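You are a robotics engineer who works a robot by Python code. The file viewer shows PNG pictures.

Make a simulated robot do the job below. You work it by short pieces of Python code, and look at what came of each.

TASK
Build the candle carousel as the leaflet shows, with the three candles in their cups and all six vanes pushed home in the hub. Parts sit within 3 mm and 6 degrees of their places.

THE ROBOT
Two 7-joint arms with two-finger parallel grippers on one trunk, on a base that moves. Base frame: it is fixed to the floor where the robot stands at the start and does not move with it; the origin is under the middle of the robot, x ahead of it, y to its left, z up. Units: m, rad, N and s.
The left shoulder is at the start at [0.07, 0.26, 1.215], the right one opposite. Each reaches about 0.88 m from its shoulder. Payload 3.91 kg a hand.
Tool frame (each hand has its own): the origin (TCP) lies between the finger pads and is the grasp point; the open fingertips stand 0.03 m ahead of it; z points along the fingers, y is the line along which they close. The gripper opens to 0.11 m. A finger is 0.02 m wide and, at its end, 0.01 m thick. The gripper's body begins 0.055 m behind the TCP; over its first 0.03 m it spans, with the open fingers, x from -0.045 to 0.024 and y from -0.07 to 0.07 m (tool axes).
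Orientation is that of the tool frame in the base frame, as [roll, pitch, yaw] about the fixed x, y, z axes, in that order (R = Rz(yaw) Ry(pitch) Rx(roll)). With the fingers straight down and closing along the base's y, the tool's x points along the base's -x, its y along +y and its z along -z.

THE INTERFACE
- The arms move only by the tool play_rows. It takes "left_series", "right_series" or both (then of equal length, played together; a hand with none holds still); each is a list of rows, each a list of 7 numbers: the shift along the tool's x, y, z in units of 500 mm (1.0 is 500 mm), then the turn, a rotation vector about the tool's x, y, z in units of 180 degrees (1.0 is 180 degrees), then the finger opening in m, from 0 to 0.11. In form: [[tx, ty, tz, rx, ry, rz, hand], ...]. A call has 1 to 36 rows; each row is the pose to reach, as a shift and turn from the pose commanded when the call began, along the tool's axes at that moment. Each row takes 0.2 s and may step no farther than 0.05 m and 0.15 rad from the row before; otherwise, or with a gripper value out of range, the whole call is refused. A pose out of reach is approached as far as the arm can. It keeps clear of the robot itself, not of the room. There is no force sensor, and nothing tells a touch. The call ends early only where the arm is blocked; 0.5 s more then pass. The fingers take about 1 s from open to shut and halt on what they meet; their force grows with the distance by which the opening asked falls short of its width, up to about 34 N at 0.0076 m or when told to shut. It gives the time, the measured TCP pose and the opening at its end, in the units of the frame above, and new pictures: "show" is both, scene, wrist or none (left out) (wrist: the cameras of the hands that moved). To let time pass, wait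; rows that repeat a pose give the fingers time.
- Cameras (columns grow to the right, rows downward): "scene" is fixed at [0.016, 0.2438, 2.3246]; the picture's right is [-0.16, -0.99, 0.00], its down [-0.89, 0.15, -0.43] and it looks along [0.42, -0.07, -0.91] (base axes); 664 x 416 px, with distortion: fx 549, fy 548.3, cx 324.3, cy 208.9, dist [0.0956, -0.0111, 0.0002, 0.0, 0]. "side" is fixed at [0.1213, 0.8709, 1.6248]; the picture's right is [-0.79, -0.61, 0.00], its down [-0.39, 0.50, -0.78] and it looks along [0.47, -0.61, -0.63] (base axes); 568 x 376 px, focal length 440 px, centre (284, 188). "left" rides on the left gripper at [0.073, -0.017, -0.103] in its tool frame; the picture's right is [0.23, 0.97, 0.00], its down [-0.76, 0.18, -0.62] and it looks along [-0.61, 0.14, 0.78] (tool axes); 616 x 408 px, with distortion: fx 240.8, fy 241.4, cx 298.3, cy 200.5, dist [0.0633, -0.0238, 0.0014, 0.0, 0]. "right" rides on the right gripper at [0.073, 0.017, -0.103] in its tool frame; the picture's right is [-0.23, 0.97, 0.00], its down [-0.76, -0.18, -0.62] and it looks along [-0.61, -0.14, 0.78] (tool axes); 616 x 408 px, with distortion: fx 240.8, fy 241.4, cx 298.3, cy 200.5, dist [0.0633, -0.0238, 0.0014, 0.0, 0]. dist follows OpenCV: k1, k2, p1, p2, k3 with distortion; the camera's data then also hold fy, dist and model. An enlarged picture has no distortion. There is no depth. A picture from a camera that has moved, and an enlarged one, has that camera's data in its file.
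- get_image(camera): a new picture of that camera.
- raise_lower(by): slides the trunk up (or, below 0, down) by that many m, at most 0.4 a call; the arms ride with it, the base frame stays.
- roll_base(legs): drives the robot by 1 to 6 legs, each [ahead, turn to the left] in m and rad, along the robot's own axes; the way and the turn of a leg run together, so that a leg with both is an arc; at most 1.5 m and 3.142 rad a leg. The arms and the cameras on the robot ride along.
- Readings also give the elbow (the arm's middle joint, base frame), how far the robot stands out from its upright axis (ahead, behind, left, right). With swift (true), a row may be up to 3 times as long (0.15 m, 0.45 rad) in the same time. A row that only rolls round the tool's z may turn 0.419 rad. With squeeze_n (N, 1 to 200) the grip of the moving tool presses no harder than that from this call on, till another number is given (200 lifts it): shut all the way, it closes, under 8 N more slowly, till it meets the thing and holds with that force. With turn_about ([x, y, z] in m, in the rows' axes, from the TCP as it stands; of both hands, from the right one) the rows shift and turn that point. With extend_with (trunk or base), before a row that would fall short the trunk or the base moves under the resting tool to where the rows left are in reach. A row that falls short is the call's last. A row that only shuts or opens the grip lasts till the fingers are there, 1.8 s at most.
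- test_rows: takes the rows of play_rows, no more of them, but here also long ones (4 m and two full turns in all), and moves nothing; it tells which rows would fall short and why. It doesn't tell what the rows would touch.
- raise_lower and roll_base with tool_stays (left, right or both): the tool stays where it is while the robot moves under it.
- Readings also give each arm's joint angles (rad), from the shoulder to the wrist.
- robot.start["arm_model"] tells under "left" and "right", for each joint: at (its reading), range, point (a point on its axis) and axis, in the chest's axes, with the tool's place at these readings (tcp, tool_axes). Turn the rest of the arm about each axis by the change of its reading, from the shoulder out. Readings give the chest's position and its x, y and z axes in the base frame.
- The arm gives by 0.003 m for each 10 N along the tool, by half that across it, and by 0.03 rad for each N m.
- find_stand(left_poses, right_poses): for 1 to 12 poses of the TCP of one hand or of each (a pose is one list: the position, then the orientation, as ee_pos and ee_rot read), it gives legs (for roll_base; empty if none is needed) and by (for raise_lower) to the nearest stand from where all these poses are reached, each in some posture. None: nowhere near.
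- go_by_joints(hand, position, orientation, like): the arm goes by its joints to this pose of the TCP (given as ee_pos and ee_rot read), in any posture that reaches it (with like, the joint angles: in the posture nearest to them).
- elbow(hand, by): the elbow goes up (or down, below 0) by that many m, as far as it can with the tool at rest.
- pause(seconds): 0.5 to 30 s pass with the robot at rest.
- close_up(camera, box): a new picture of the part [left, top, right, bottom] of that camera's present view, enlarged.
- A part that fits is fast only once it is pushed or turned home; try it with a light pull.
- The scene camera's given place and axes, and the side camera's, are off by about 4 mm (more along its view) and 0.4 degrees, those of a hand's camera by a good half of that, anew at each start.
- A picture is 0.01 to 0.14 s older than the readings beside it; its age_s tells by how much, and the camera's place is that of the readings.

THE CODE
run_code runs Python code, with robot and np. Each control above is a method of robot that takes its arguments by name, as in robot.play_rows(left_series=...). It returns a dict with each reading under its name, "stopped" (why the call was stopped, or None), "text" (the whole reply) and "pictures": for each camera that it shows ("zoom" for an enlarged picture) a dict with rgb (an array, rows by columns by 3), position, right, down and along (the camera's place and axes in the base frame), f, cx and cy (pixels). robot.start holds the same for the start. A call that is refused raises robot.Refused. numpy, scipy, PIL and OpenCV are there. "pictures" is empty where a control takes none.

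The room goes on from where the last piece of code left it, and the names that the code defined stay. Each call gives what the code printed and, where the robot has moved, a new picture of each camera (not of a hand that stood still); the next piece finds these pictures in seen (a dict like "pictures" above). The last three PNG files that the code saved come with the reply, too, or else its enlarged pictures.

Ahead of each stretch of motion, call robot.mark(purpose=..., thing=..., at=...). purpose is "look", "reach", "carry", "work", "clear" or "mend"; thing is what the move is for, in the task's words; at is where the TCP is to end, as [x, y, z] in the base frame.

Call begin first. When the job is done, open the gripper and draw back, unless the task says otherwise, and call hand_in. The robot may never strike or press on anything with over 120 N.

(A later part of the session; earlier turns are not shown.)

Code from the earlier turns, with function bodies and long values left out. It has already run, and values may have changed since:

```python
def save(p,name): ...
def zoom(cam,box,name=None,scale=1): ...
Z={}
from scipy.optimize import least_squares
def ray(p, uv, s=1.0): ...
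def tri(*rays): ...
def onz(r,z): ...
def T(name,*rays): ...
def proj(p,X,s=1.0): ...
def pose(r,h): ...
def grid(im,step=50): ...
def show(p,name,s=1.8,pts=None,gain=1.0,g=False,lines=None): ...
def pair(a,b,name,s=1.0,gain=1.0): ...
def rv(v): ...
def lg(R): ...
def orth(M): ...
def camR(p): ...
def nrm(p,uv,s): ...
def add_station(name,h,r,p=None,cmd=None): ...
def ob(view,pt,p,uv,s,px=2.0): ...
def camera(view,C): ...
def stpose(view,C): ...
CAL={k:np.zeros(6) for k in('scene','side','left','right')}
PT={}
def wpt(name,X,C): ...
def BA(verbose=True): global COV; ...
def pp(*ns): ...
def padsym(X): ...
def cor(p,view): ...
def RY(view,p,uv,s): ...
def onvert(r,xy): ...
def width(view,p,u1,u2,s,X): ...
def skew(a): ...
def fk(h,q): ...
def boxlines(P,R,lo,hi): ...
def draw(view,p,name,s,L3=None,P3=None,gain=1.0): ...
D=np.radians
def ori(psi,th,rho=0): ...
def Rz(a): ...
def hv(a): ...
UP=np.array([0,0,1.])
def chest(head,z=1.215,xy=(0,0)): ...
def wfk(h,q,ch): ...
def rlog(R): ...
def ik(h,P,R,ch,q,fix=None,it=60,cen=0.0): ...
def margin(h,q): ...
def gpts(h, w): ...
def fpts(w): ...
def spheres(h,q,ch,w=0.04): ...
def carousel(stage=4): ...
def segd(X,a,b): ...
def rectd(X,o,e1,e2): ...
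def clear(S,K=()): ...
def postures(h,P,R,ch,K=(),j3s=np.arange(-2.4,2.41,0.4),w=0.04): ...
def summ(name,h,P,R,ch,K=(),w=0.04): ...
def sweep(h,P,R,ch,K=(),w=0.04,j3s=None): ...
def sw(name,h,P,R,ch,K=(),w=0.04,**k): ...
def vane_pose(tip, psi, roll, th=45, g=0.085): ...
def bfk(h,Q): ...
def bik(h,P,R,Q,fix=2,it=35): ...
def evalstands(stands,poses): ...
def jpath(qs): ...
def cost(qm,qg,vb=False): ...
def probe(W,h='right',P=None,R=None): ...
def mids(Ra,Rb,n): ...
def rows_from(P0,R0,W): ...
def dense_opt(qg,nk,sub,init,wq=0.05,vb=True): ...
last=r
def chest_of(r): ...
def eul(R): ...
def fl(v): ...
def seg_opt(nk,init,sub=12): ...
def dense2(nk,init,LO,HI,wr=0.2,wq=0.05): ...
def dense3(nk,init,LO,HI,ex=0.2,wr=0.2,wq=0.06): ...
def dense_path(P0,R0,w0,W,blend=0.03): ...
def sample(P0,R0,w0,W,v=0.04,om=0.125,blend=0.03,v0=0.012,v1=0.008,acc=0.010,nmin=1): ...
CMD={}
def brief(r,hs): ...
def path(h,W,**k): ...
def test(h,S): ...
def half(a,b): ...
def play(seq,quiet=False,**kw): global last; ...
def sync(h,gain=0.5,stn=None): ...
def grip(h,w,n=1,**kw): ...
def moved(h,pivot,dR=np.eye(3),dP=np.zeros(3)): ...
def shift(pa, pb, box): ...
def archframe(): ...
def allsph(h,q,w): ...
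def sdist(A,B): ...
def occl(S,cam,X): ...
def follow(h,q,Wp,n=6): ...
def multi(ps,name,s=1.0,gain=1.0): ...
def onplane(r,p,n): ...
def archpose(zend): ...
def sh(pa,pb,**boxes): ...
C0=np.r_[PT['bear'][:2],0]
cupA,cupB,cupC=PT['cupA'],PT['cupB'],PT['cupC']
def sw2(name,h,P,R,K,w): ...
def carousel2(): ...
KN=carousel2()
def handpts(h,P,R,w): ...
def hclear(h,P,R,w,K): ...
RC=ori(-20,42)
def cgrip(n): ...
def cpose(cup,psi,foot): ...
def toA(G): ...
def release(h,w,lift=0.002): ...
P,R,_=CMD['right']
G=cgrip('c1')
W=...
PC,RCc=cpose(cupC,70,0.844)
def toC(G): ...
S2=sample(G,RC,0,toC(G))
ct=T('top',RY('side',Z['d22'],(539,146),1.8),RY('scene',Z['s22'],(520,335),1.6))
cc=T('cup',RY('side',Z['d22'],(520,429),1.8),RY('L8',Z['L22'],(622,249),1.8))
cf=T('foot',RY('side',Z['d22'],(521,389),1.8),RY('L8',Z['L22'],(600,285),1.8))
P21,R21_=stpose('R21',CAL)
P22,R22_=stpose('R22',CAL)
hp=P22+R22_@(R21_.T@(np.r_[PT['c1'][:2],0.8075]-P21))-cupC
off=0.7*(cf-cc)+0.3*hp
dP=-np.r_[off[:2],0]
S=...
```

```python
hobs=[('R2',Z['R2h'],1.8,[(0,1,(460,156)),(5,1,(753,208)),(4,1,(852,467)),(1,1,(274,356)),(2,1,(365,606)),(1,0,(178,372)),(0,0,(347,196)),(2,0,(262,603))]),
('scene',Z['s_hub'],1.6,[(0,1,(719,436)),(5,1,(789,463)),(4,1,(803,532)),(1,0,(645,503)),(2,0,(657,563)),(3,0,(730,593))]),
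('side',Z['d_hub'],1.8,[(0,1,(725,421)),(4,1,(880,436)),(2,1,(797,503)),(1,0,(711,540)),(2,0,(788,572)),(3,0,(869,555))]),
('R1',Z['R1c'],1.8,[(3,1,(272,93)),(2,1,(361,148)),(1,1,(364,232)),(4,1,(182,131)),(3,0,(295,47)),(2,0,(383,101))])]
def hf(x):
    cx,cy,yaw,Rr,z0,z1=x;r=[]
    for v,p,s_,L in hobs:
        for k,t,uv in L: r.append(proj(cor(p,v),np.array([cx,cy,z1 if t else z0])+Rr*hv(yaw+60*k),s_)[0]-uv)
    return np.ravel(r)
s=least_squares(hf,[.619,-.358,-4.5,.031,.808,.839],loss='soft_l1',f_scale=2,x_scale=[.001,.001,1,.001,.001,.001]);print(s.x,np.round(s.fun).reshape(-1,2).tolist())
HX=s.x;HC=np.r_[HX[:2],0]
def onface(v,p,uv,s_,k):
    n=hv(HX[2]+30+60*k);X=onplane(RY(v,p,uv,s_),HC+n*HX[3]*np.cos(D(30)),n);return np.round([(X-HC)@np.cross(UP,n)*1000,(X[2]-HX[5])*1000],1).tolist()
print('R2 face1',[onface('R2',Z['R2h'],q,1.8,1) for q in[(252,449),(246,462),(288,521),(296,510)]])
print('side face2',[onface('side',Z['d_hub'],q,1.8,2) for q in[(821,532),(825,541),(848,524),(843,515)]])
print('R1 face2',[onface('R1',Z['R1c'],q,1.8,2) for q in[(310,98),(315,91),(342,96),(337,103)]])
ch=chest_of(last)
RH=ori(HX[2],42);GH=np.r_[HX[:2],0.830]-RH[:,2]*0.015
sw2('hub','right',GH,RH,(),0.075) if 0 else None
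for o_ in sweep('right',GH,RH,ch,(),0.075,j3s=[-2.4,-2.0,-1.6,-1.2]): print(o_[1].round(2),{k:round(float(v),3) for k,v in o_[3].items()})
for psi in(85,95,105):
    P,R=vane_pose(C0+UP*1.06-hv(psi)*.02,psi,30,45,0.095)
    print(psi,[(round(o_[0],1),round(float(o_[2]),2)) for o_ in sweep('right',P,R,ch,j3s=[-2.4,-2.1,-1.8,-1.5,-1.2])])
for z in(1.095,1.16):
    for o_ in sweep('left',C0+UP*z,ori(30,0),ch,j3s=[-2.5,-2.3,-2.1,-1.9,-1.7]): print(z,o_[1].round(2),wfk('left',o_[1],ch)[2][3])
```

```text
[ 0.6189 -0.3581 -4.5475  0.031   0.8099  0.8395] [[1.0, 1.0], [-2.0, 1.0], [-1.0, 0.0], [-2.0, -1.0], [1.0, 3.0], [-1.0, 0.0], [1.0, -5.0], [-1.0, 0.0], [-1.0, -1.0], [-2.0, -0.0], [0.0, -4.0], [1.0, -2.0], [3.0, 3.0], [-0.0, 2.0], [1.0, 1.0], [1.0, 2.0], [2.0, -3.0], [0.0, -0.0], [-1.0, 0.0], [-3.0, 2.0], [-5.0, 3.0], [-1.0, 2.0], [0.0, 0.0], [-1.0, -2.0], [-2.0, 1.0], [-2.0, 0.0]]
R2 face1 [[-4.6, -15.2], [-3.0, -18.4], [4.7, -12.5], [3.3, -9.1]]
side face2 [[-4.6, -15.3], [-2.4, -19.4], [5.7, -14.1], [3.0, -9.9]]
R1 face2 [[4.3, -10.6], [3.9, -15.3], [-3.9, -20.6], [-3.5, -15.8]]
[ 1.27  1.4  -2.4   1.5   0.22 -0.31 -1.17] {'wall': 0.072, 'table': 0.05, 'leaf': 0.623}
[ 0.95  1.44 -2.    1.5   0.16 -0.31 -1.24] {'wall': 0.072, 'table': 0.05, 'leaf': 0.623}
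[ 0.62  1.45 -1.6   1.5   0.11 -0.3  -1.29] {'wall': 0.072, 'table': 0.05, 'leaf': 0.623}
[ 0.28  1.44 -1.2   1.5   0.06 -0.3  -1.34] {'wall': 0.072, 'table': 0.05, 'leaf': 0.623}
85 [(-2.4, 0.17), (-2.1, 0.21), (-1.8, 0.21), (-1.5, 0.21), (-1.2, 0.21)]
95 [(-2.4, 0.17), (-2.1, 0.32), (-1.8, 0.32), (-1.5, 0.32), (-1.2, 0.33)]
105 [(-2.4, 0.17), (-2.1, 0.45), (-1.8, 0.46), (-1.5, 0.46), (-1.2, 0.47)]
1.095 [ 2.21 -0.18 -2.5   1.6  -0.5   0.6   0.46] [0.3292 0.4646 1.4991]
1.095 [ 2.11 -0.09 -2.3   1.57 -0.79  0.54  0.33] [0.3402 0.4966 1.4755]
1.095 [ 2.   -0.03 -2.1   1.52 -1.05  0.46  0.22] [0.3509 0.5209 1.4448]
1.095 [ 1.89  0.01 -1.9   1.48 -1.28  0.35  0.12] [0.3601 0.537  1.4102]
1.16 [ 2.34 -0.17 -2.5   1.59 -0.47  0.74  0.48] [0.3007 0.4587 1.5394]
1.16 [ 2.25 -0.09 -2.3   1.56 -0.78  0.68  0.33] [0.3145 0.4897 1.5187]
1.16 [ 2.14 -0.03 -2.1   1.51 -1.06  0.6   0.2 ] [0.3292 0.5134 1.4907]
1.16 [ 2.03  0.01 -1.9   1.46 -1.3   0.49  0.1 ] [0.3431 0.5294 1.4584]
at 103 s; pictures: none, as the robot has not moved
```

```python
robot.mark(purpose='clear',thing='third candle',at=fl(CMD['right'][0]+UP*.002))
release('right',0.028,0.002)
P,R,_=CMD['right']
KN+= [('candle',np.r_[c_[:2],.83],np.r_[c_[:2],.897],.007) for c_ in(cupA,cupB,cupC)]
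W=[(P-hv(70)*0.04+UP*0.04,R,0.032,0.025),((0.52,-0.02,0.98),ori(35,42),0.06,0.1),(GH-RH[:,2]*0.085+UP*0.01,RH,0.078,0.04),(GH-RH[:,2]*0.03,RH,0.076,0.01),(GH,RH,0.074)]
S=path('right',W,v0=0.008);print(len(S),[hclear('right',p,r_,w_,KN)[0] for p,r_,w_ in S[:6]])
RHP=ori(90,42)
def hubpose(zbot,xy=C0): return np.r_[xy[:2],zbot+0.830-0.8085]-RHP[:,2]*0.015
def toHub(): return [(GH+UP*0.07,RH,0,0.04),((0.58,0.0,1.06),ori(40,42),0,0.1),(hubpose(1.10)-hv(90)*0.08,RHP,0,0.05),(hubpose(1.088),RHP,0,0.008),(hubpose(1.073),RHP,0)]
S2=sample(GH,RH,0,toHub())
if test('right',S[::2]+[S[-1]]+S2[::2]+[S2[-1],(hubpose(1.03),RHP,0)]):
    robot.mark(purpose='reach',thing='hub',at=fl(GH))
    play({'right':S+[(GH,RH,0.0)]},squeeze_n=25)
```

```text
t 103.7 stopped None ["right joints allow a turn about the tool's z of: [5.411, -1.745]"]
  right [0.4374 0.3155 0.882 ] dP [-1.1 -0.8 -1.3] dR [-0.4 -1.1  1.2] w 0.0276 q [ 1.22  0.37 -2.01  1.97 -0.28 -0.79 -1.5 ] elb [ 0.51 -0.05  1.16]
25 [0.0075, 0.0079, 0.0203, 0.0465, 0.0773, 0.1118]
every row is in reach
t 110.8 stopped None ["right joints allow a turn about the tool's z of: [4.189, -1.745]"]
  right [ 0.6102 -0.3466  0.8649] dP [ 1.3 10.7 23.8] dR [ 29.  -47.7  10.6] w 0.0286 q [ 1.14  1.46 -2.19  1.54  0.22 -0.29 -1.23] elb [ 0.32 -0.39  1.26]
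at 111 s; pictures: scene, right, left, side
```

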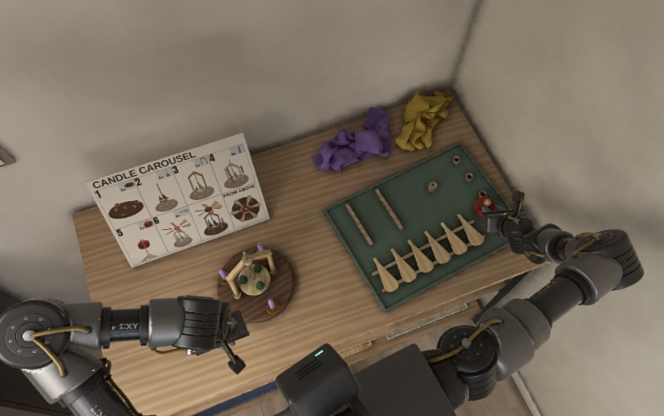

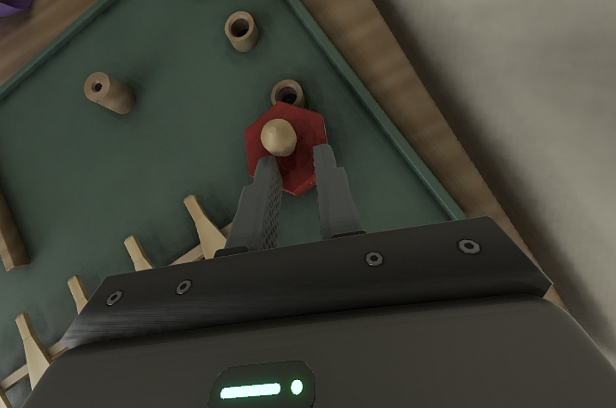

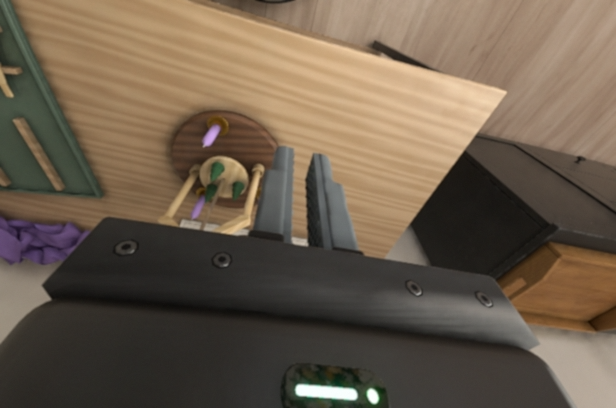

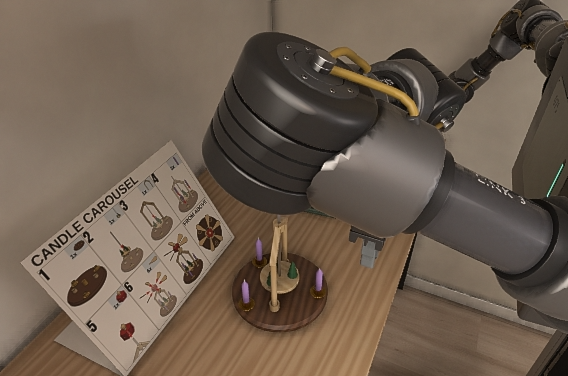

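```python
print(last['text'])
print([round(s_[2],3) for s_ in S])
print(np.array([s_[0] for s_ in S[-8:]]),GH)
Z['m1']=zoom('right',[215,70,365,220],'a.png',1.8);Z['m2']=zoom('scene',[440,165,560,255],'b.png',1.6)
```

```text
time: 110.8
left_ee_pos: [0.2984, 0.4166, 1.1343]
left_ee_rot: [-3.136, 0.002, -2.927]
left_width: 0.0104
left_joint angles: [2.056, 0.332, -1.719, 2.464, -1.218, 0.298, -2.642]
left_elbow: [0.2916, 0.6414, 1.4646]
right_ee_pos: [0.6102, -0.3466, 0.8649]
right_ee_rot: [-3.096, -0.778, -0.1]
right_width: 0.0286
right_joint angles: [1.14, 1.461, -2.194, 1.538, 0.216, -0.293, -1.23]
right_elbow: [0.3198, -0.3851, 1.2559]
right joints allow a turn about the tool's z of: [4.189, -1.745]
trunk travel left (down, up): [-0.809, 0.131]
robot x, y, heading: [0.0155, 0.1857, 0.29]
stands out: [0.473, 0.284, 0.439, 0.729]
chest position: [0.0093, 0.1925, 1.2978]
chest axes: [[0.9572, 0.2893, 0.0037], [-0.2893, 0.9572, -0.0075], [-0.0057, 0.0061, 1.0]]
[np.float64(0.029), np.float64(0.03), np.float64(0.032), np.float64(0.035), np.float64(0.039), np.float64(0.042), np.float64(0.045), np.float64(0.049), np.float64(0.052), np.float64(0.055), np.float64(0.058), np.float64(0.061), np.float64(0.063), np.float64(0.066), np.float64(0.068), np.float64(0.07), np.float64(0.072), np.float64(0.074), np.float64(0.076), np.float64(0.077), np.float64(0.077), np.float64(0.076), np.float64(0.075), np.float64(0.074), np.float64(0.074)]
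[[ 0.5446 -0.2741  0.9298]
 [ 0.5482 -0.3116  0.9224]
 [ 0.5556 -0.3429  0.9102]
 [ 0.5706 -0.3542  0.8888]
 [ 0.5844 -0.3553  0.8697]
 [ 0.5959 -0.3563  0.8557]
 [ 0.6042 -0.3569  0.8464]
 [ 0.6089 -0.3573  0.8411]] [ 0.6089 -0.3573  0.8411]
at 114 s; pictures: a.png, b.png
```

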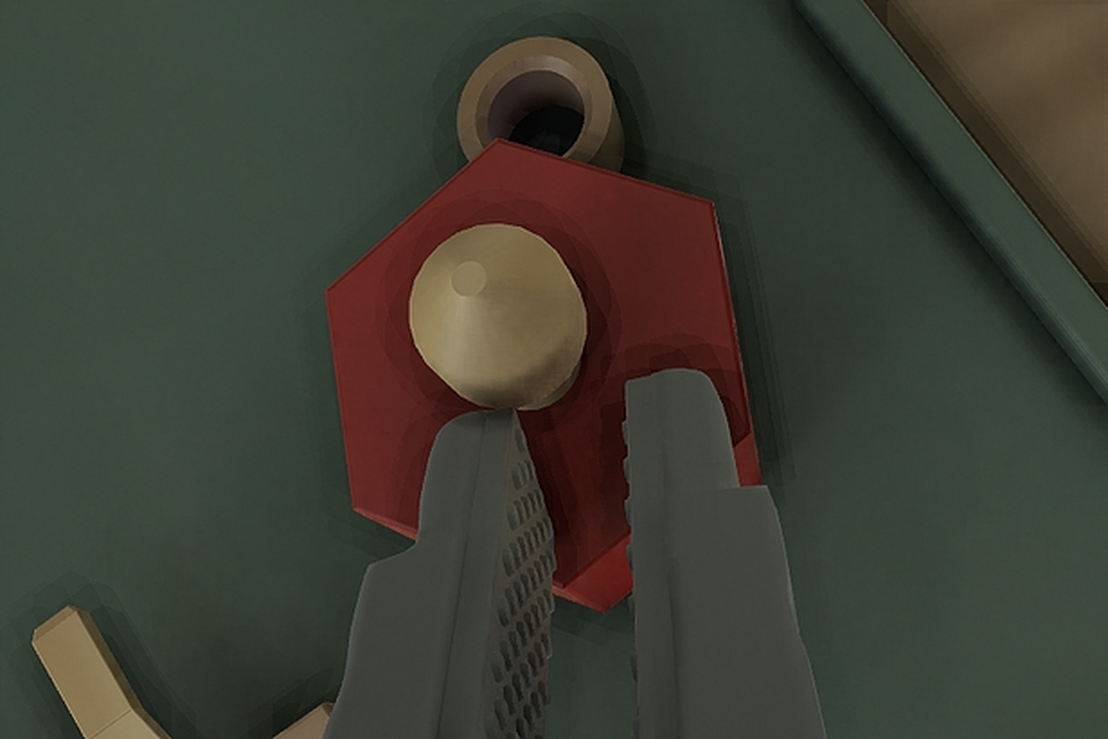

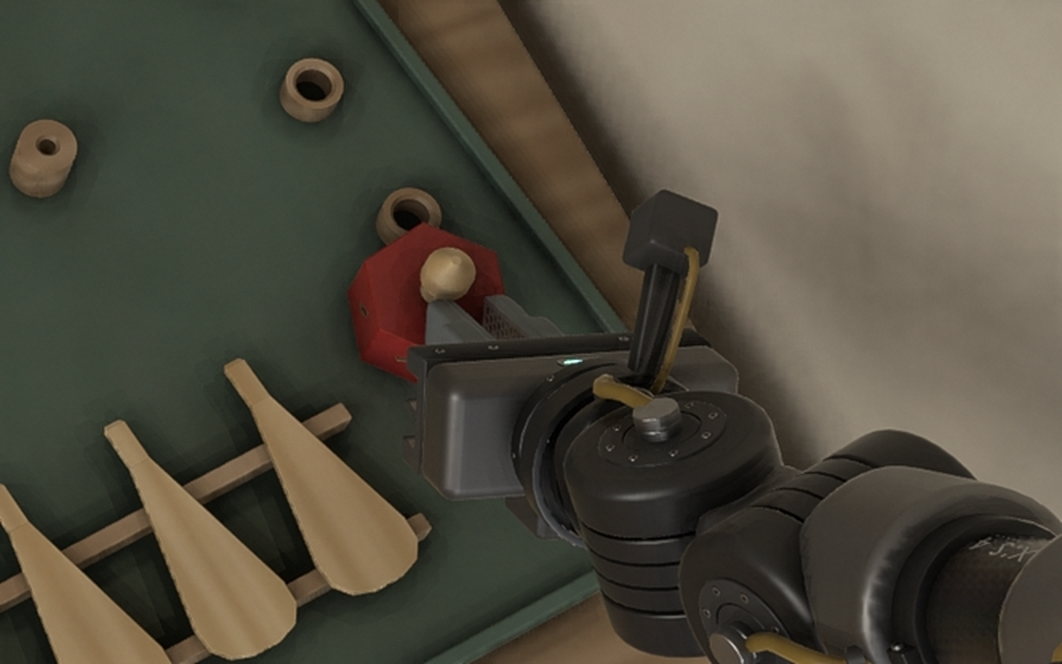

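```python
robot.mark(purpose='mend',thing='hub',at=[0.585,-0.35,0.905])
S=[(GH+np.array(d),RH,0.03) for d in[(0,0.003,0.008),(-0.001,0.006,0.018),(-0.004,0.007,0.028),(-0.011,0.007,0.042),(-0.019,0.007,0.056),(-0.024,0.007,0.064)]]
play({'right':S+[(S[-1][0],RH,0.08)]},squeeze_n=200)
print(last['chest position'],last['left_ee_pos'])
add_station('R24','right',last,robot.get_image(camera='right')['pictures']['right'])
Z['R24']=zoom('right',[215,60,385,210],'a.png',1.8);Z['s24']=zoom('scene',[425,160,536,240],'b.png',1.6)
```

```text
t 116.6 stopped None ["right joints allow a turn about the tool's z of: [4.363, -1.571]"]
  right [ 0.5854 -0.3511  0.9059] dP [ 0.5 -0.8  0.8] dR [ 2.1  1.9 -2.9] w 0.08 q [ 1.23  1.63 -2.08  1.75 -0.01 -0.37 -1.31] elb [ 0.27 -0.41  1.28]
[0.0157, 0.1857, 1.2983] [0.3049, 0.4109, 1.1348]
at 117 s; pictures: scene, right, left, side, a.png, b.png
```

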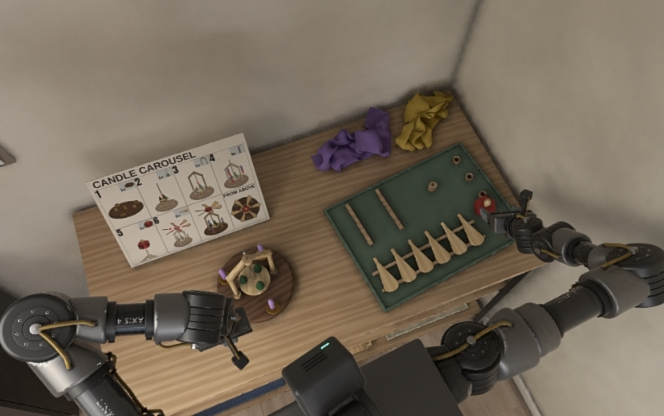

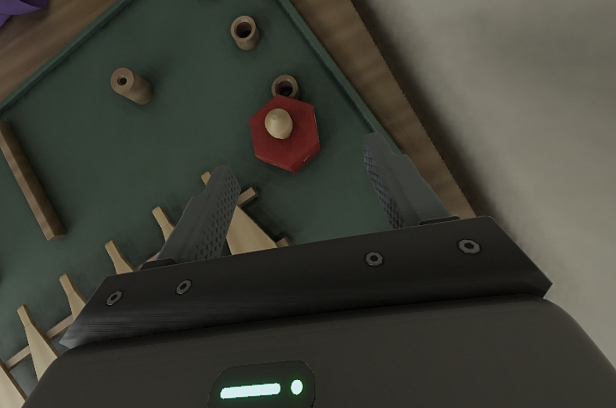

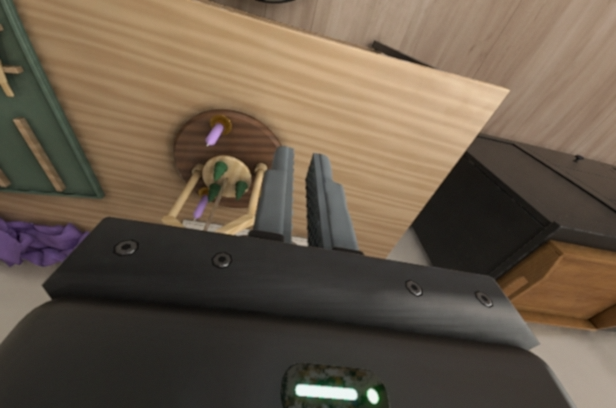

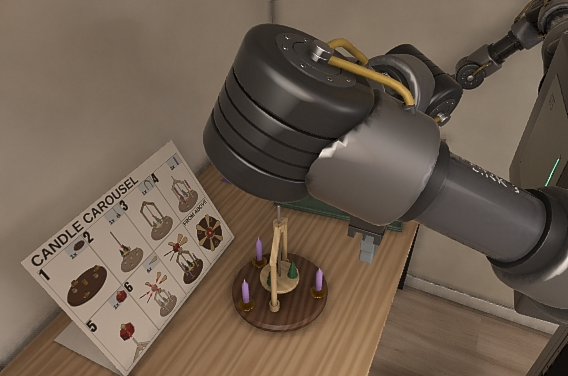

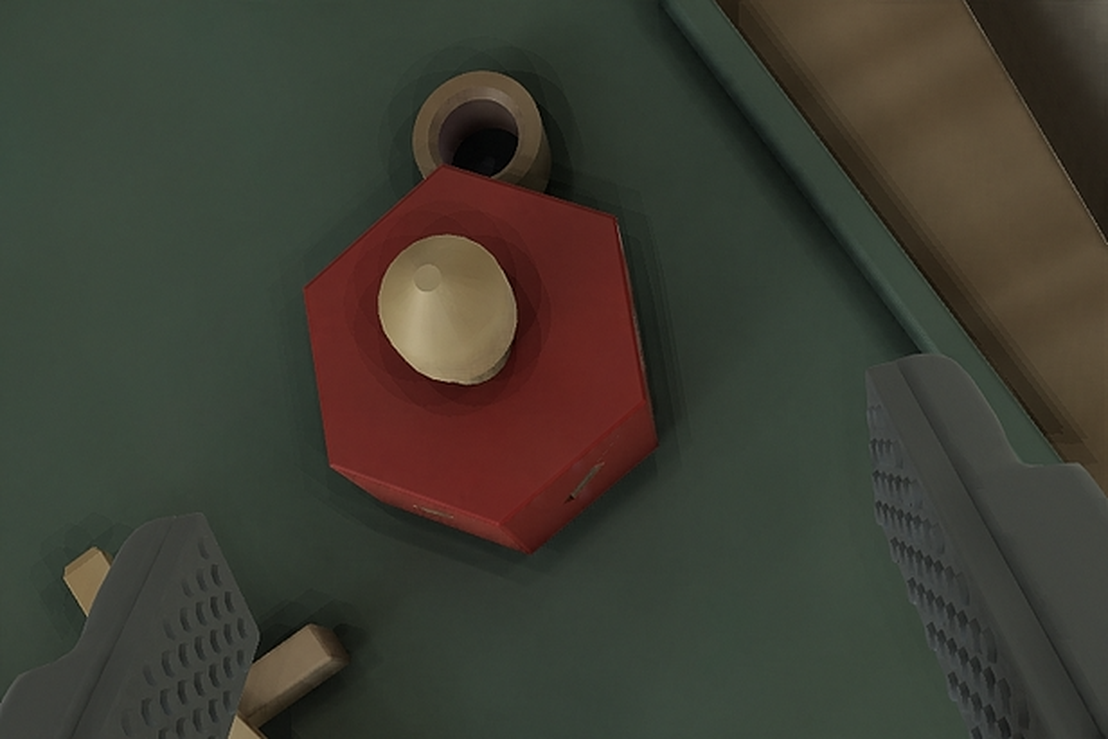

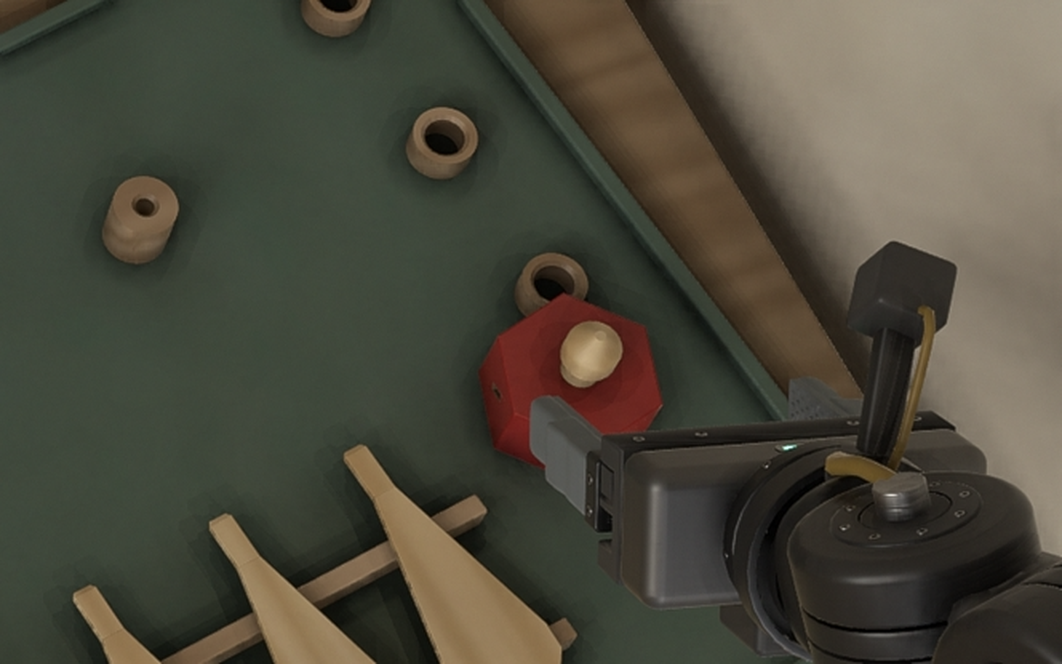

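```python
X=np.array([onz(RY('R24',Z['R24'],q,1.8),HX[5]) for q in[(443,165),(615,216),(641,401),(501,527),(331,464),(304,288)]])
c=X.mean(0);ang=np.degrees(np.arctan2(X[:,1]-c[1],X[:,0]-c[0]));print(c,ang,np.linalg.norm(X-c,axis=1))
yaw=np.mean((ang+30)%60-30)
print('scene',[onz(RY('scene',Z['s24'],q,1.6),HX[5]).round(4).tolist() for q in[(565,293),(645,323),(663,404)]],X[:3])
print('V1',onz(RY('scene',Z['s24'],(354,449),1.6),PT['V1'][2])-PT['V1'],'holder',onz(RY('scene',Z['s24'],(443,139),1.6),0.8215)-PT['c2'])
RH=ori(yaw,42);GH=np.r_[c[:2],0.830]-RH[:,2]*0.015;print(yaw,GH)
S=path('right',[(GH-RH[:,2]*0.03,RH,0.08,0.01),(GH,RH,0.08)],v=0.015)
KH=[('hub',np.r_[c[:2],.81]+hv(yaw+60*k)*.031+UP*dz,np.r_[c[:2],.81]+hv(yaw+60*k+60)*.031+UP*dz,0) for k in range(6) for dz in(0,.015,.03)]+[('knob',np.r_[c[:2],.84],np.r_[c[:2],.858],.0105),('holder',np.r_[PT['c3'][:2],.808],np.r_[PT['c3'][:2],.815],.012),('V1',PT['V1'],PT['V1']-hv(19.3)*.1,.02)]
print([hclear('right',p,r_,w_,KH)[:2] for p,r_,w_ in S])
S2=sample(GH,RH,0,toHub())
test('right',S+S2[::2]+[S2[-1],(hubpose(1.03),RHP,0)])
```

```text
[ 0.6453 -0.343   0.8395] [  -5.7678  -65.2979 -125.9236  174.9493  114.3802   54.5408] [0.0306 0.0309 0.0301 0.0311 0.0305 0.0307]
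scene [[0.6757, -0.3452, 0.8395], [0.6593, -0.3703, 0.8395], [0.6269, -0.3672, 0.8395]] [[ 0.6757 -0.3461  0.8395]
 [ 0.6582 -0.3711  0.8395]
 [ 0.6277 -0.3673  0.8395]]
V1 [-0.     -0.0002 -0.    ] holder [-0.0016  0.0015 -0.0632]
-5.519827422033484 [ 0.6353 -0.342   0.8411]
[(0.0356, 'V1'), (0.0268, 'V1'), (0.0181, 'hub'), (0.0132, 'hub'), (0.0126, 'V1'), (0.01, 'V1'), (0.0087, 'V1')]
every row is in reach
at 117 s; pictures: scene, side
```

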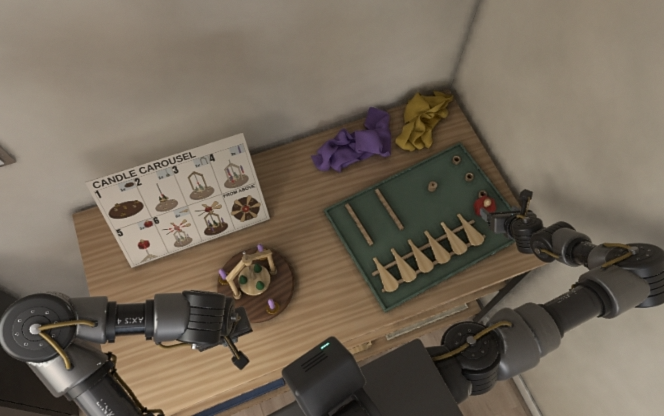

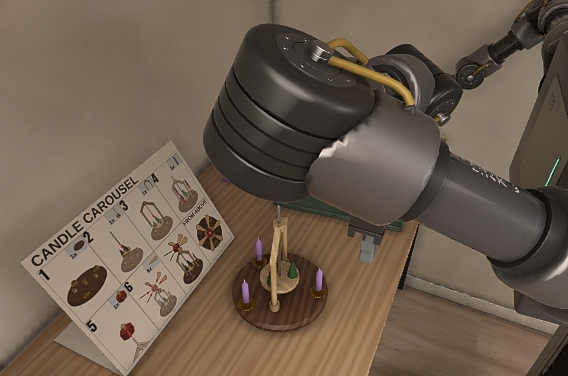

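```python
def dev(h): return np.linalg.norm(pose(last,h)[0]-CMD[h][0])
robot.mark(purpose='mend',thing='hub',at=fl(GH))
play({'right':S})
if dev('right')<0.003: grip('right',0.0)
add_station('R25','right',last,robot.get_image(camera='right')['pictures']['right'])
Z['R25']=zoom('right',[215,115,385,245],'a.png',1.8)
```

```text
t 118.6 stopped None ["right joints allow a turn about the tool's z of: [4.189, -1.92]"]
  right [ 0.6357 -0.3428  0.8415] dP [ 0.4 -0.8  0.4] dR [4.4 2.6 6.1] w 0.08 q [ 1.11  1.39 -2.13  1.47  0.11 -0.32 -1.18] elb [ 0.34 -0.37  1.24]
t 119.8 stopped None ["right joints allow a turn about the tool's z of: [4.189, -1.92]"]
  right [ 0.6352 -0.3429  0.8414] dP [-0.1 -0.9  0.3] dR [3.8 3.7 0.4] w 0.0537 q [ 1.11  1.39 -2.12  1.48  0.11 -0.33 -1.18] elb [ 0.34 -0.37  1.24]
at 120 s; pictures: scene, right, side, a.png
```

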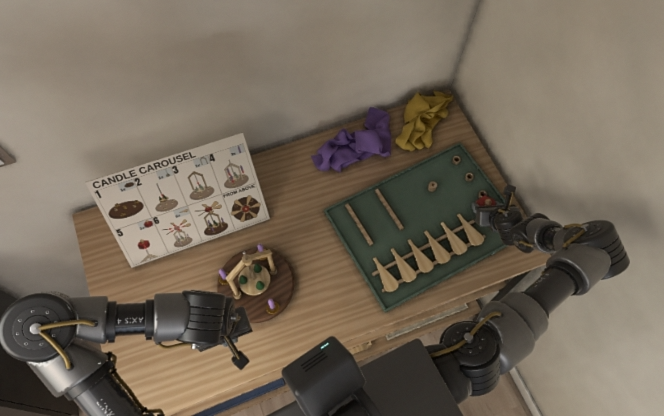

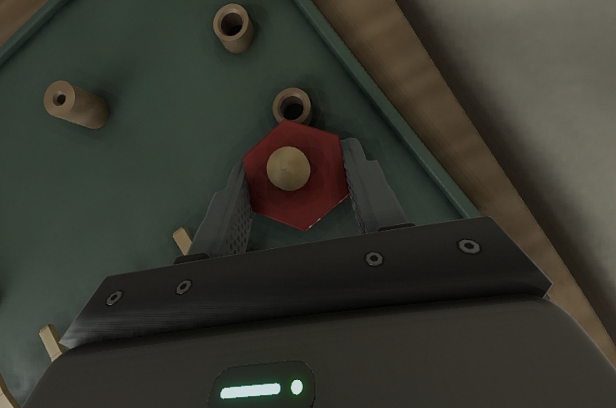

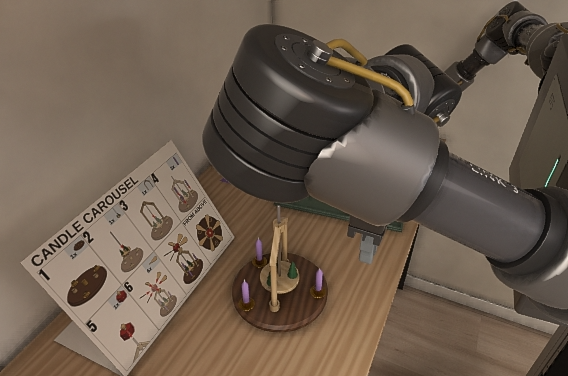

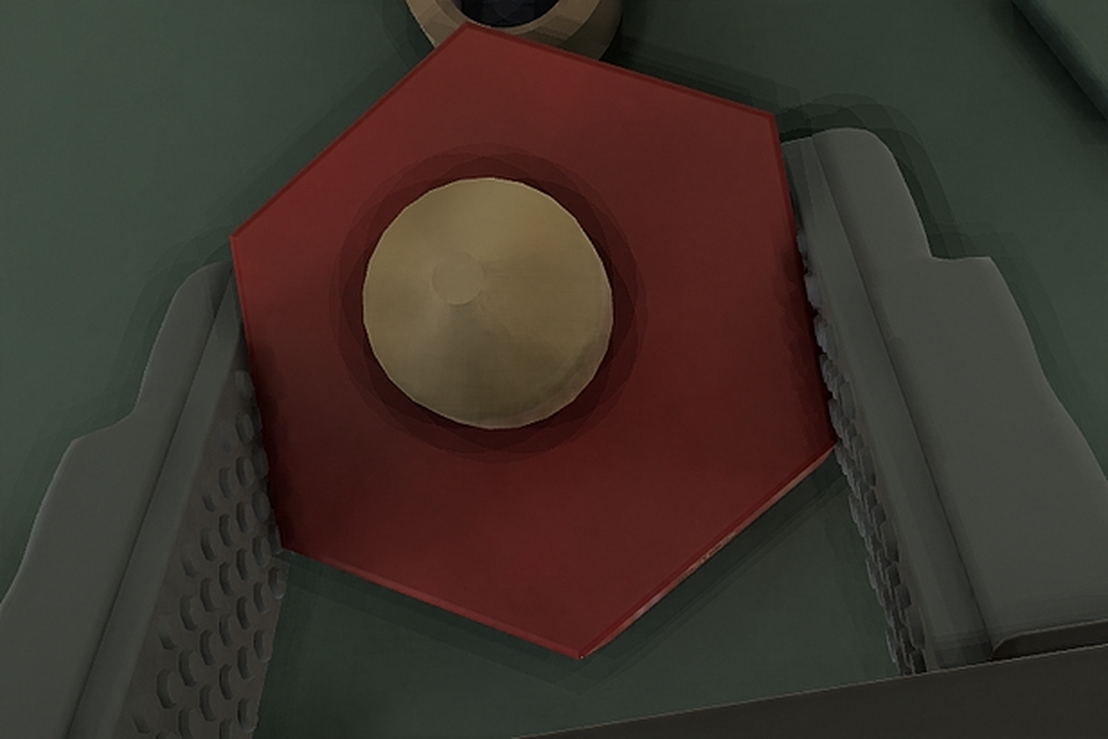

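```python
Z['d26']=zoom('side',[232,190,327,253]);Z['s26']=zoom('scene',[195,225,306,295]);multi([Z['d26'],Z['s26']],'a.png',1.0,1.2)
X=np.array([onz(RY('R25',Z['R25'],q,1.8),HX[5]) for q in[(467,21),(774,114),(836,443),(581,659),(281,547),(230,237)]])
c25=X.mean(0);print(c25,np.linalg.norm(X-c25,axis=1),onz(RY('R25',Z['R25'],(458,279),1.8),PT['knob'][2]),PT['knob'])
P25,R25_=stpose('R25',CAL);hub_t=R25_.T@(c25-P25);hubax_t=R25_.T@UP;print(hub_t,hubax_t)
S2=path('right',toHub(),v0=0.008)
PLw=np.array([0.36,0.44,1.19]);SLp=[(p,r_,0.08) for p,r_,_ in path('left',[(PLw,ori(210,0),0.08)],v=0.008)]
n=len(S2);SLp=[(CMD['left'][0],CMD['left'][1],0.01)]*4+SLp;SLp+= [SLp[-1]]*(n-len(SLp));print(n,len(SLp))
r=robot.test_rows(right_series=rows_from(*CMD['right'][:2],S2+[(hubpose(1.03),RHP,0)]),left_series=rows_from(*CMD['left'][:2],SLp+[SLp[-1]]));print(r['text'])
print([hclear('right',p,r_,.054,KN)[0] for p,r_,w_ in S2[-8:]],hclear('right',hubpose(1.03),RHP,.08,KN))
```

```text
[ 0.6449 -0.3436  0.8395] [0.0308 0.0307 0.0306 0.0307 0.0307 0.0307] [ 0.6447 -0.3438  0.8681] [ 0.6191 -0.3577  0.8681]
[0.006 0.    0.008] [ 0.6665 -0.003  -0.7455]
25 25
every row is in reach
[0.1338, 0.1068, 0.0829, 0.064, 0.0475, 0.0388, 0.032, 0.0278] (0.0327, 'boss', [-0.01, -0.04, 0.027])
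at 120 s; pictures: scene, side, a.png
```

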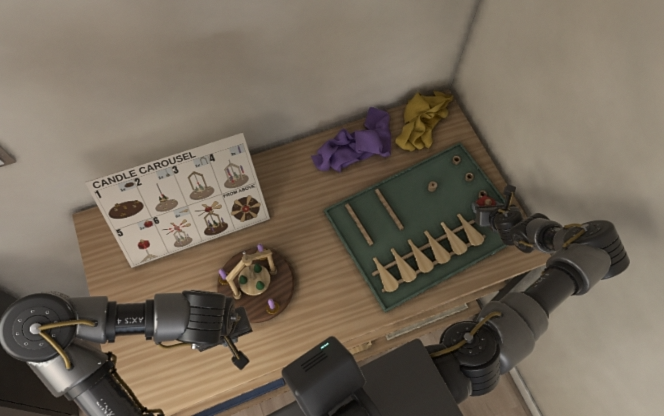

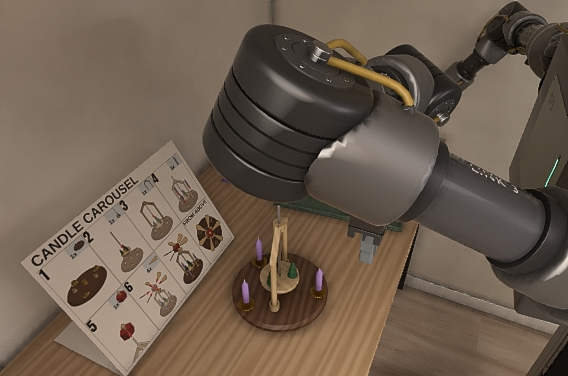

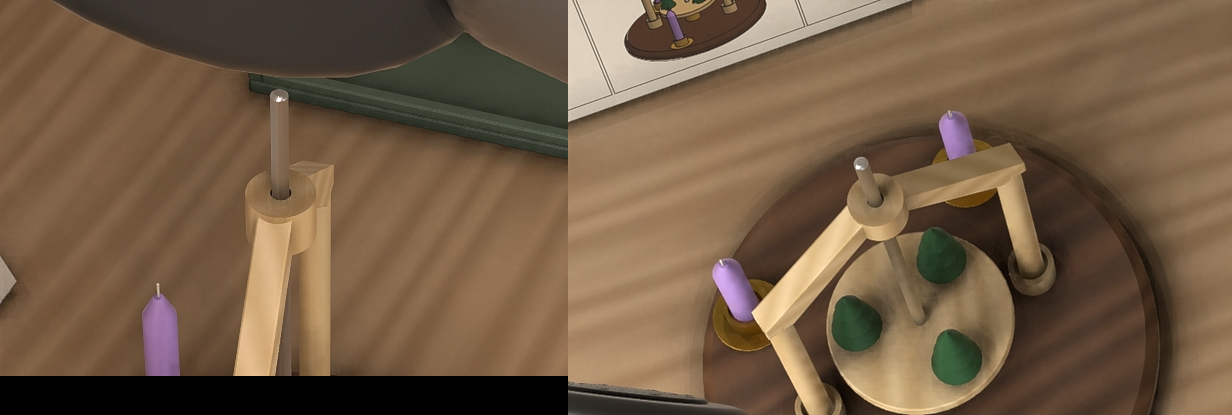

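```python
top=T('top',RY('side',Z['d26'],(279.3,94),1.0),RY('scene',Z['s26'],(293,162),1.0))
HH=0.031
def hubpose(zbot,xy=None):
    xy=top if xy is None else xy
    return np.r_[xy[:2],zbot+HH]-RHP@hub_t
S2=path('right',toHub(),v0=0.008)
robot.mark(purpose='carry',thing='hub',at=fl(hubpose(1.04)))
play({'right':S2,'left':SLp})
add_station('R27','right',last,robot.get_image(camera='right')['pictures']['right']);add_station('L27','left',last,robot.get_image(camera='left')['pictures']['left'])
```

```text
top [0.5199 0.3635 1.0642] [0.1 0.1]
t 125.4 stopped None ["left joints allow a turn about the tool's z of: [0.349, -5.585]", "right joints allow a turn about the tool's z of: [4.538, -1.745]"]
  right [0.5204 0.3538 1.1064] dP [0.5 0.1 0.5] dR [ 2.  -1.2  3.1] w 0.0537 q [ 1.62  0.42 -1.64  1.87 -0.79 -0.09 -1.42] elb [ 0.54 -0.06  1.32]
  left [0.3604 0.4408 1.1906] dP [0.4 0.8 0.6] dR [-2.4  0.9 -2. ] w 0.08 q [ 2.19  0.4  -1.79  2.22 -1.24  0.47 -2.65] elb [0.26 0.66 1.51]
at 125 s; pictures: scene, right, left, side
```

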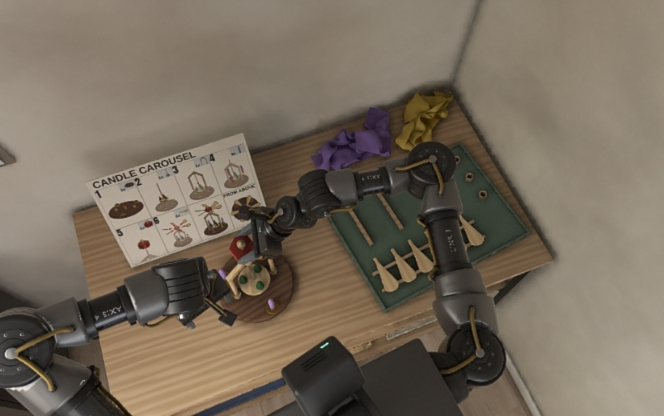

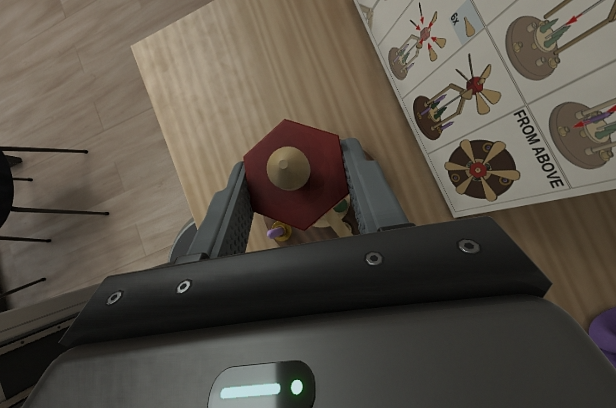

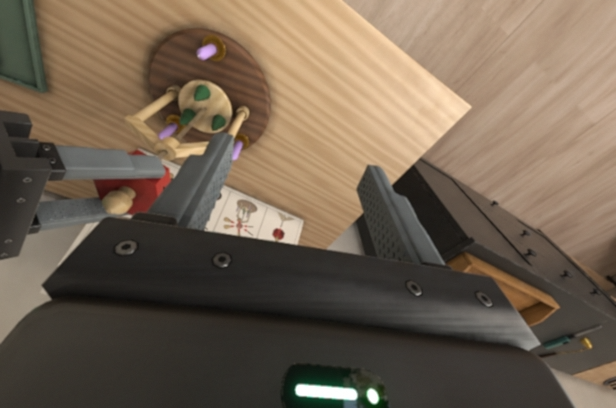

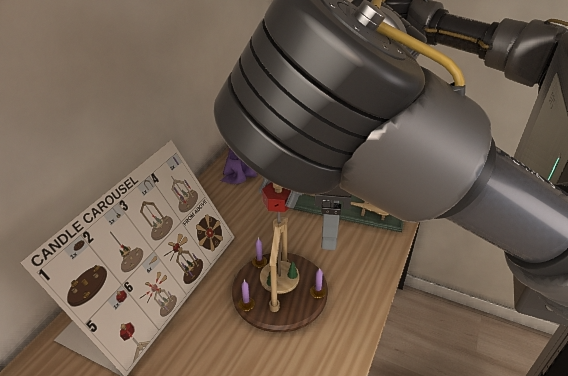

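```python
Z['d27']=zoom('side',[232,175,327,238],'a.png',1.8);Z['s27']=zoom('scene',[195,215,306,285],'b.png',1.6);Z['L27']=zoom('left',[85,125,205,220],'c.png',1.8)
Z['R27']=zoom('right',[215,115,385,245]);sh(Z['R25'],Z['R27'],knob=(195,90,350,245))
```

```text
{'knob': [-0.09, -0.19, 0.84]}
at 125 s; pictures: a.png, b.png, c.png
```

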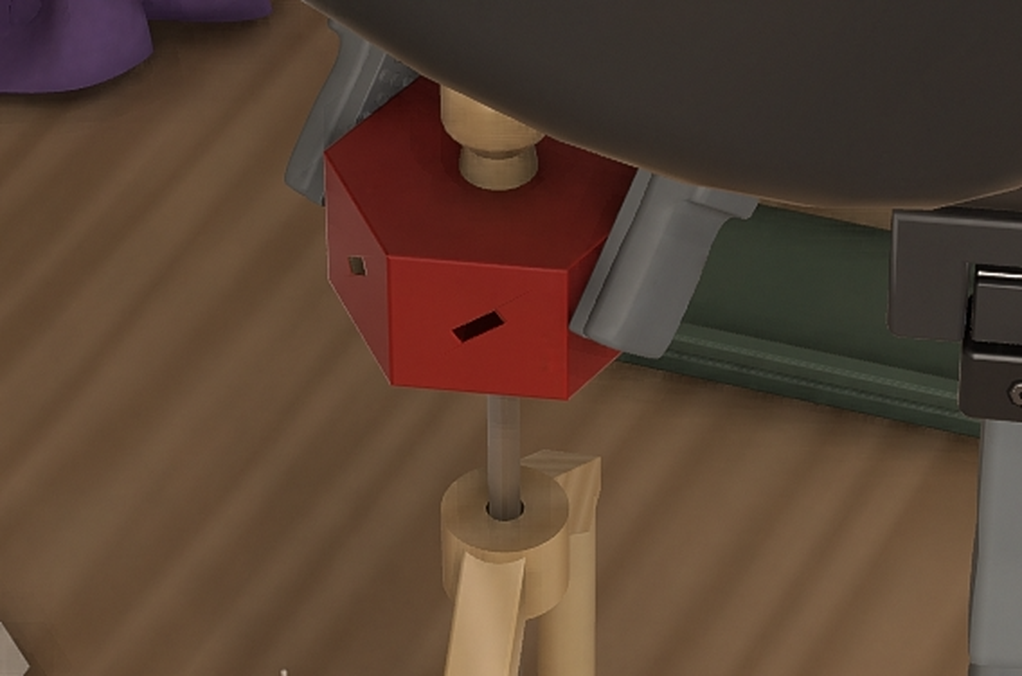

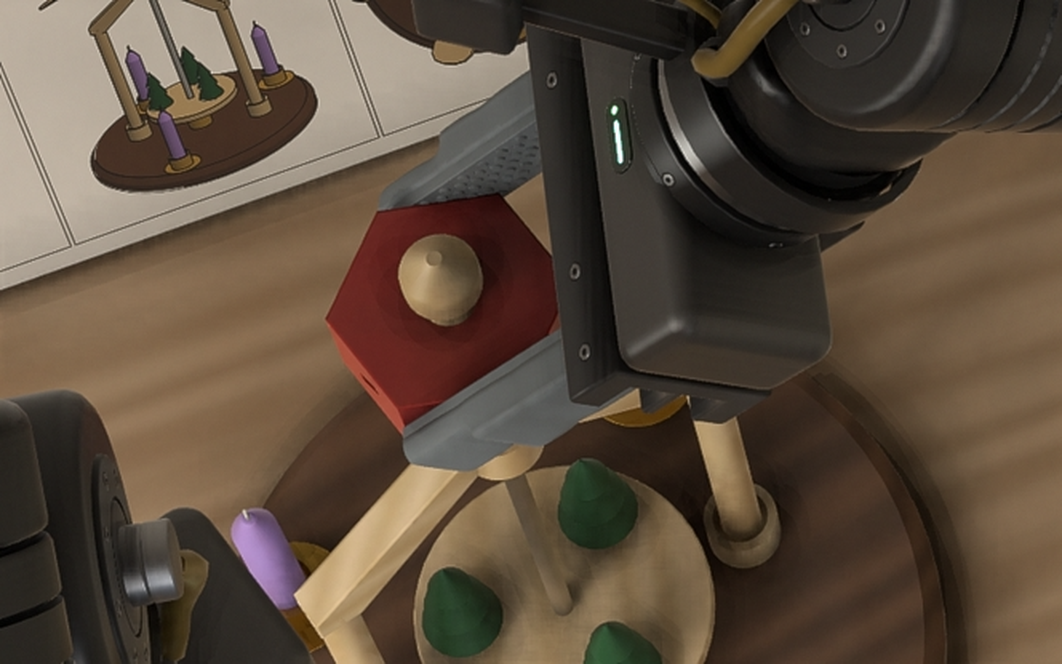

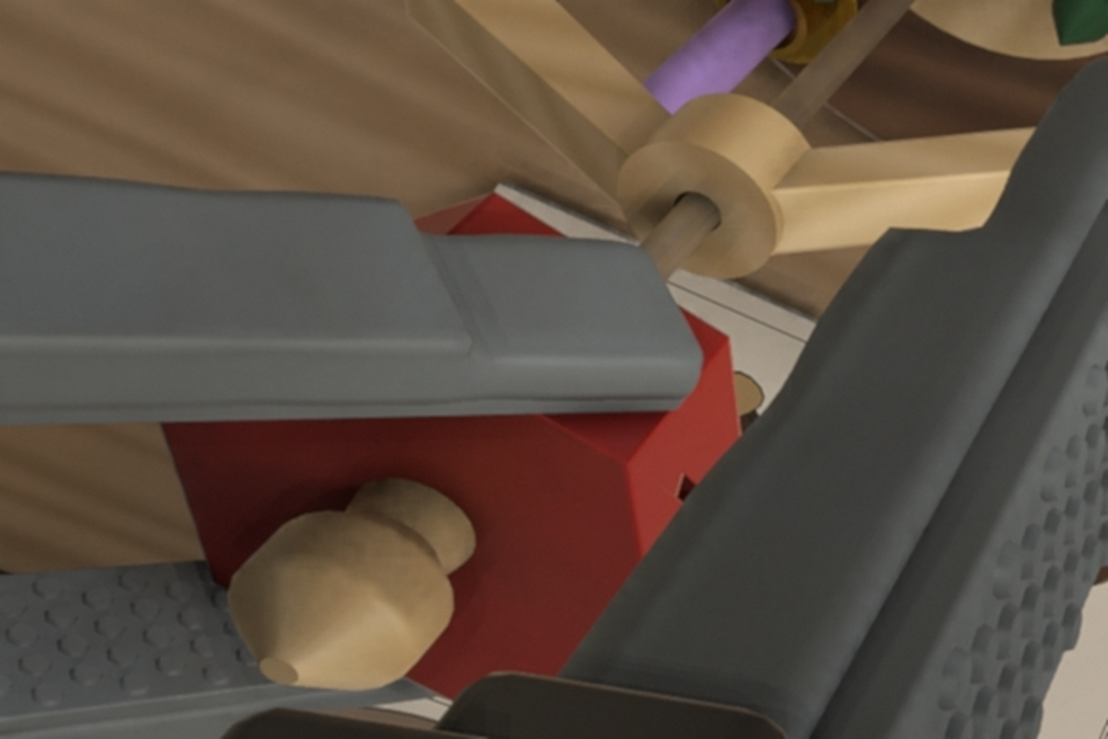

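```python
hobs=[('side',Z['d27'],1.8,[(90,1,(388,256)),(150,1,(567,270)),(90,0,(392,385)),(150,0,(568,400)),(30,1,(324,152)),(30,0,(329,281))],1),
('scene',Z['s27'],1.6,[(90,1,(326,320)),(30,1,(379,210)),(330,1,(498,194)),(150,1,(397,410)),(0,2,(434,258))],1)]
def hubpt(x,an,t):
    R=rv(x[3:6]);return x[:3]+R@(np.array([0,0,x[8]]) if t==2 else x[6]*hv(an)-UP*(0 if t else x[7]))
def hf(x):
    r=[np.ravel([(proj(cor(p,v),hubpt(x,an,t),s_)[0]-uv)*w_ for an,t,uv in L]) for v,p,s_,L,w_ in hobs]
    return np.concatenate(r+[[(x[8]-0.029)/0.0007],x[3:5]/0.004])
s=least_squares(hf,[.52,.3635,1.104,0,0,0,.031,.031,.029],x_scale=.001);x=s.x;print(x,np.round(s.fun,1))
Rh=rv(x[3:6]);n=Rh@hv(120)
sl=np.array([[(X-x[:3])@np.cross(Rh@UP,n),(X-x[:3])@(Rh@UP)] for X in[onplane(RY('side',Z['d27'],q,1.8),x[:3]+n*x[6]*np.cos(D(30)),n) for q in[(451,331),(498,310),(506,323),(460,344)]]])*1000
print(sl,sl.mean(0),np.degrees(np.arctan2(*(sl[1]+sl[2]-sl[0]-sl[3])[::-1])),np.linalg.norm(sl[1]+sl[2]-sl[0]-sl[3])/2,np.linalg.norm(sl[0]+sl[1]-sl[2]-sl[3])/2)
P27,R27_=stpose('R27',CAL);print('by hand',P27+R27_@hub_t,R27_@hubax_t)
print('knob',hubpt(x,0,2),T('knob L',RY('scene',Z['s27'],(434,258),1.6),RY('L27',Z['L27'],(279,671),1.8)))
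print('bottom - shaft top',(x[:3]-Rh@UP*x[7]-top)*1000)
```

```text
[0.5201 0.3636 1.1025 0.0039 0.0012 0.0033 0.031  0.0296 0.0283] [ 0.2  0.4  0.6  1.   0.2  0.6 -0.4  0.4  0.7 -0.1  1.  -1.  -0.6 -1.4 -2.1  1.4  1.1 -1.2  0.6 -1.4 -0.6 -0.7 -1.   1.   0.3]
[[ -4.8661 -15.7869]
 [  3.4087 -10.0921]
 [  4.777  -12.9095]
 [ -3.3313 -18.6117]] [ -0.0029 -14.3501] 34.82474310449034 9.978749316064619 3.1726295952949957
by hand [0.5204 0.3634 1.1039] [-0.005  -0.0044  1.    ]
knob L [0.5198 0.3641 1.1318] [0.9 0.9]
knob [0.5201 0.3634 1.1309] [0.5198 0.3641 1.1318]
bottom - shaft top [0.2063 0.1533 8.6792]
at 125 s; pictures: none, as the robot has not moved
```

```python
robot.mark(purpose='carry',thing='hub',at=fl(CMD['right'][0]-UP*0.028))
hb=x[:3].copy();z0=CMD['right'][0][2]
play({'right':path('right',[moved('right',hb,dP=np.array([-0.0002,-0.0001,-0.0225]))],v=0.004,v1=0.002)})
Z['d28']=zoom('side',[232,175,327,238],'a.png',1.8)
def hubdrop(p):
    d=shift(Z['d27'],p,(222,150,310,205));return d,onvert(RY('side',p,(479+d[0]*1.8,327+d[1]*1.8),1.8),top+hv(120)*0.027)[2]-onvert(RY('side',Z['d27'],(479,327),1.8),top+hv(120)*0.027)[2]
print(hubdrop(Z['d28']),CMD['right'][0][2]-z0)
```

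```text
t 127.0 stopped None ["right joints allow a turn about the tool's z of: [4.538, -1.745]"]
  right [0.5189 0.3536 1.0833] dP [-0.8  0.  -0.1] dR [ 2.  -1.2  3.1] w 0.0537 q [ 1.58  0.42 -1.65  1.86 -0.76 -0.12 -1.46] elb [ 0.54 -0.06  1.29]
(array([ 1.86, 53.08,  0.96]), np.float64(-0.02233974575375597)) -0.022499999999999964
at 127 s; pictures: scene, right, side, a.png
```

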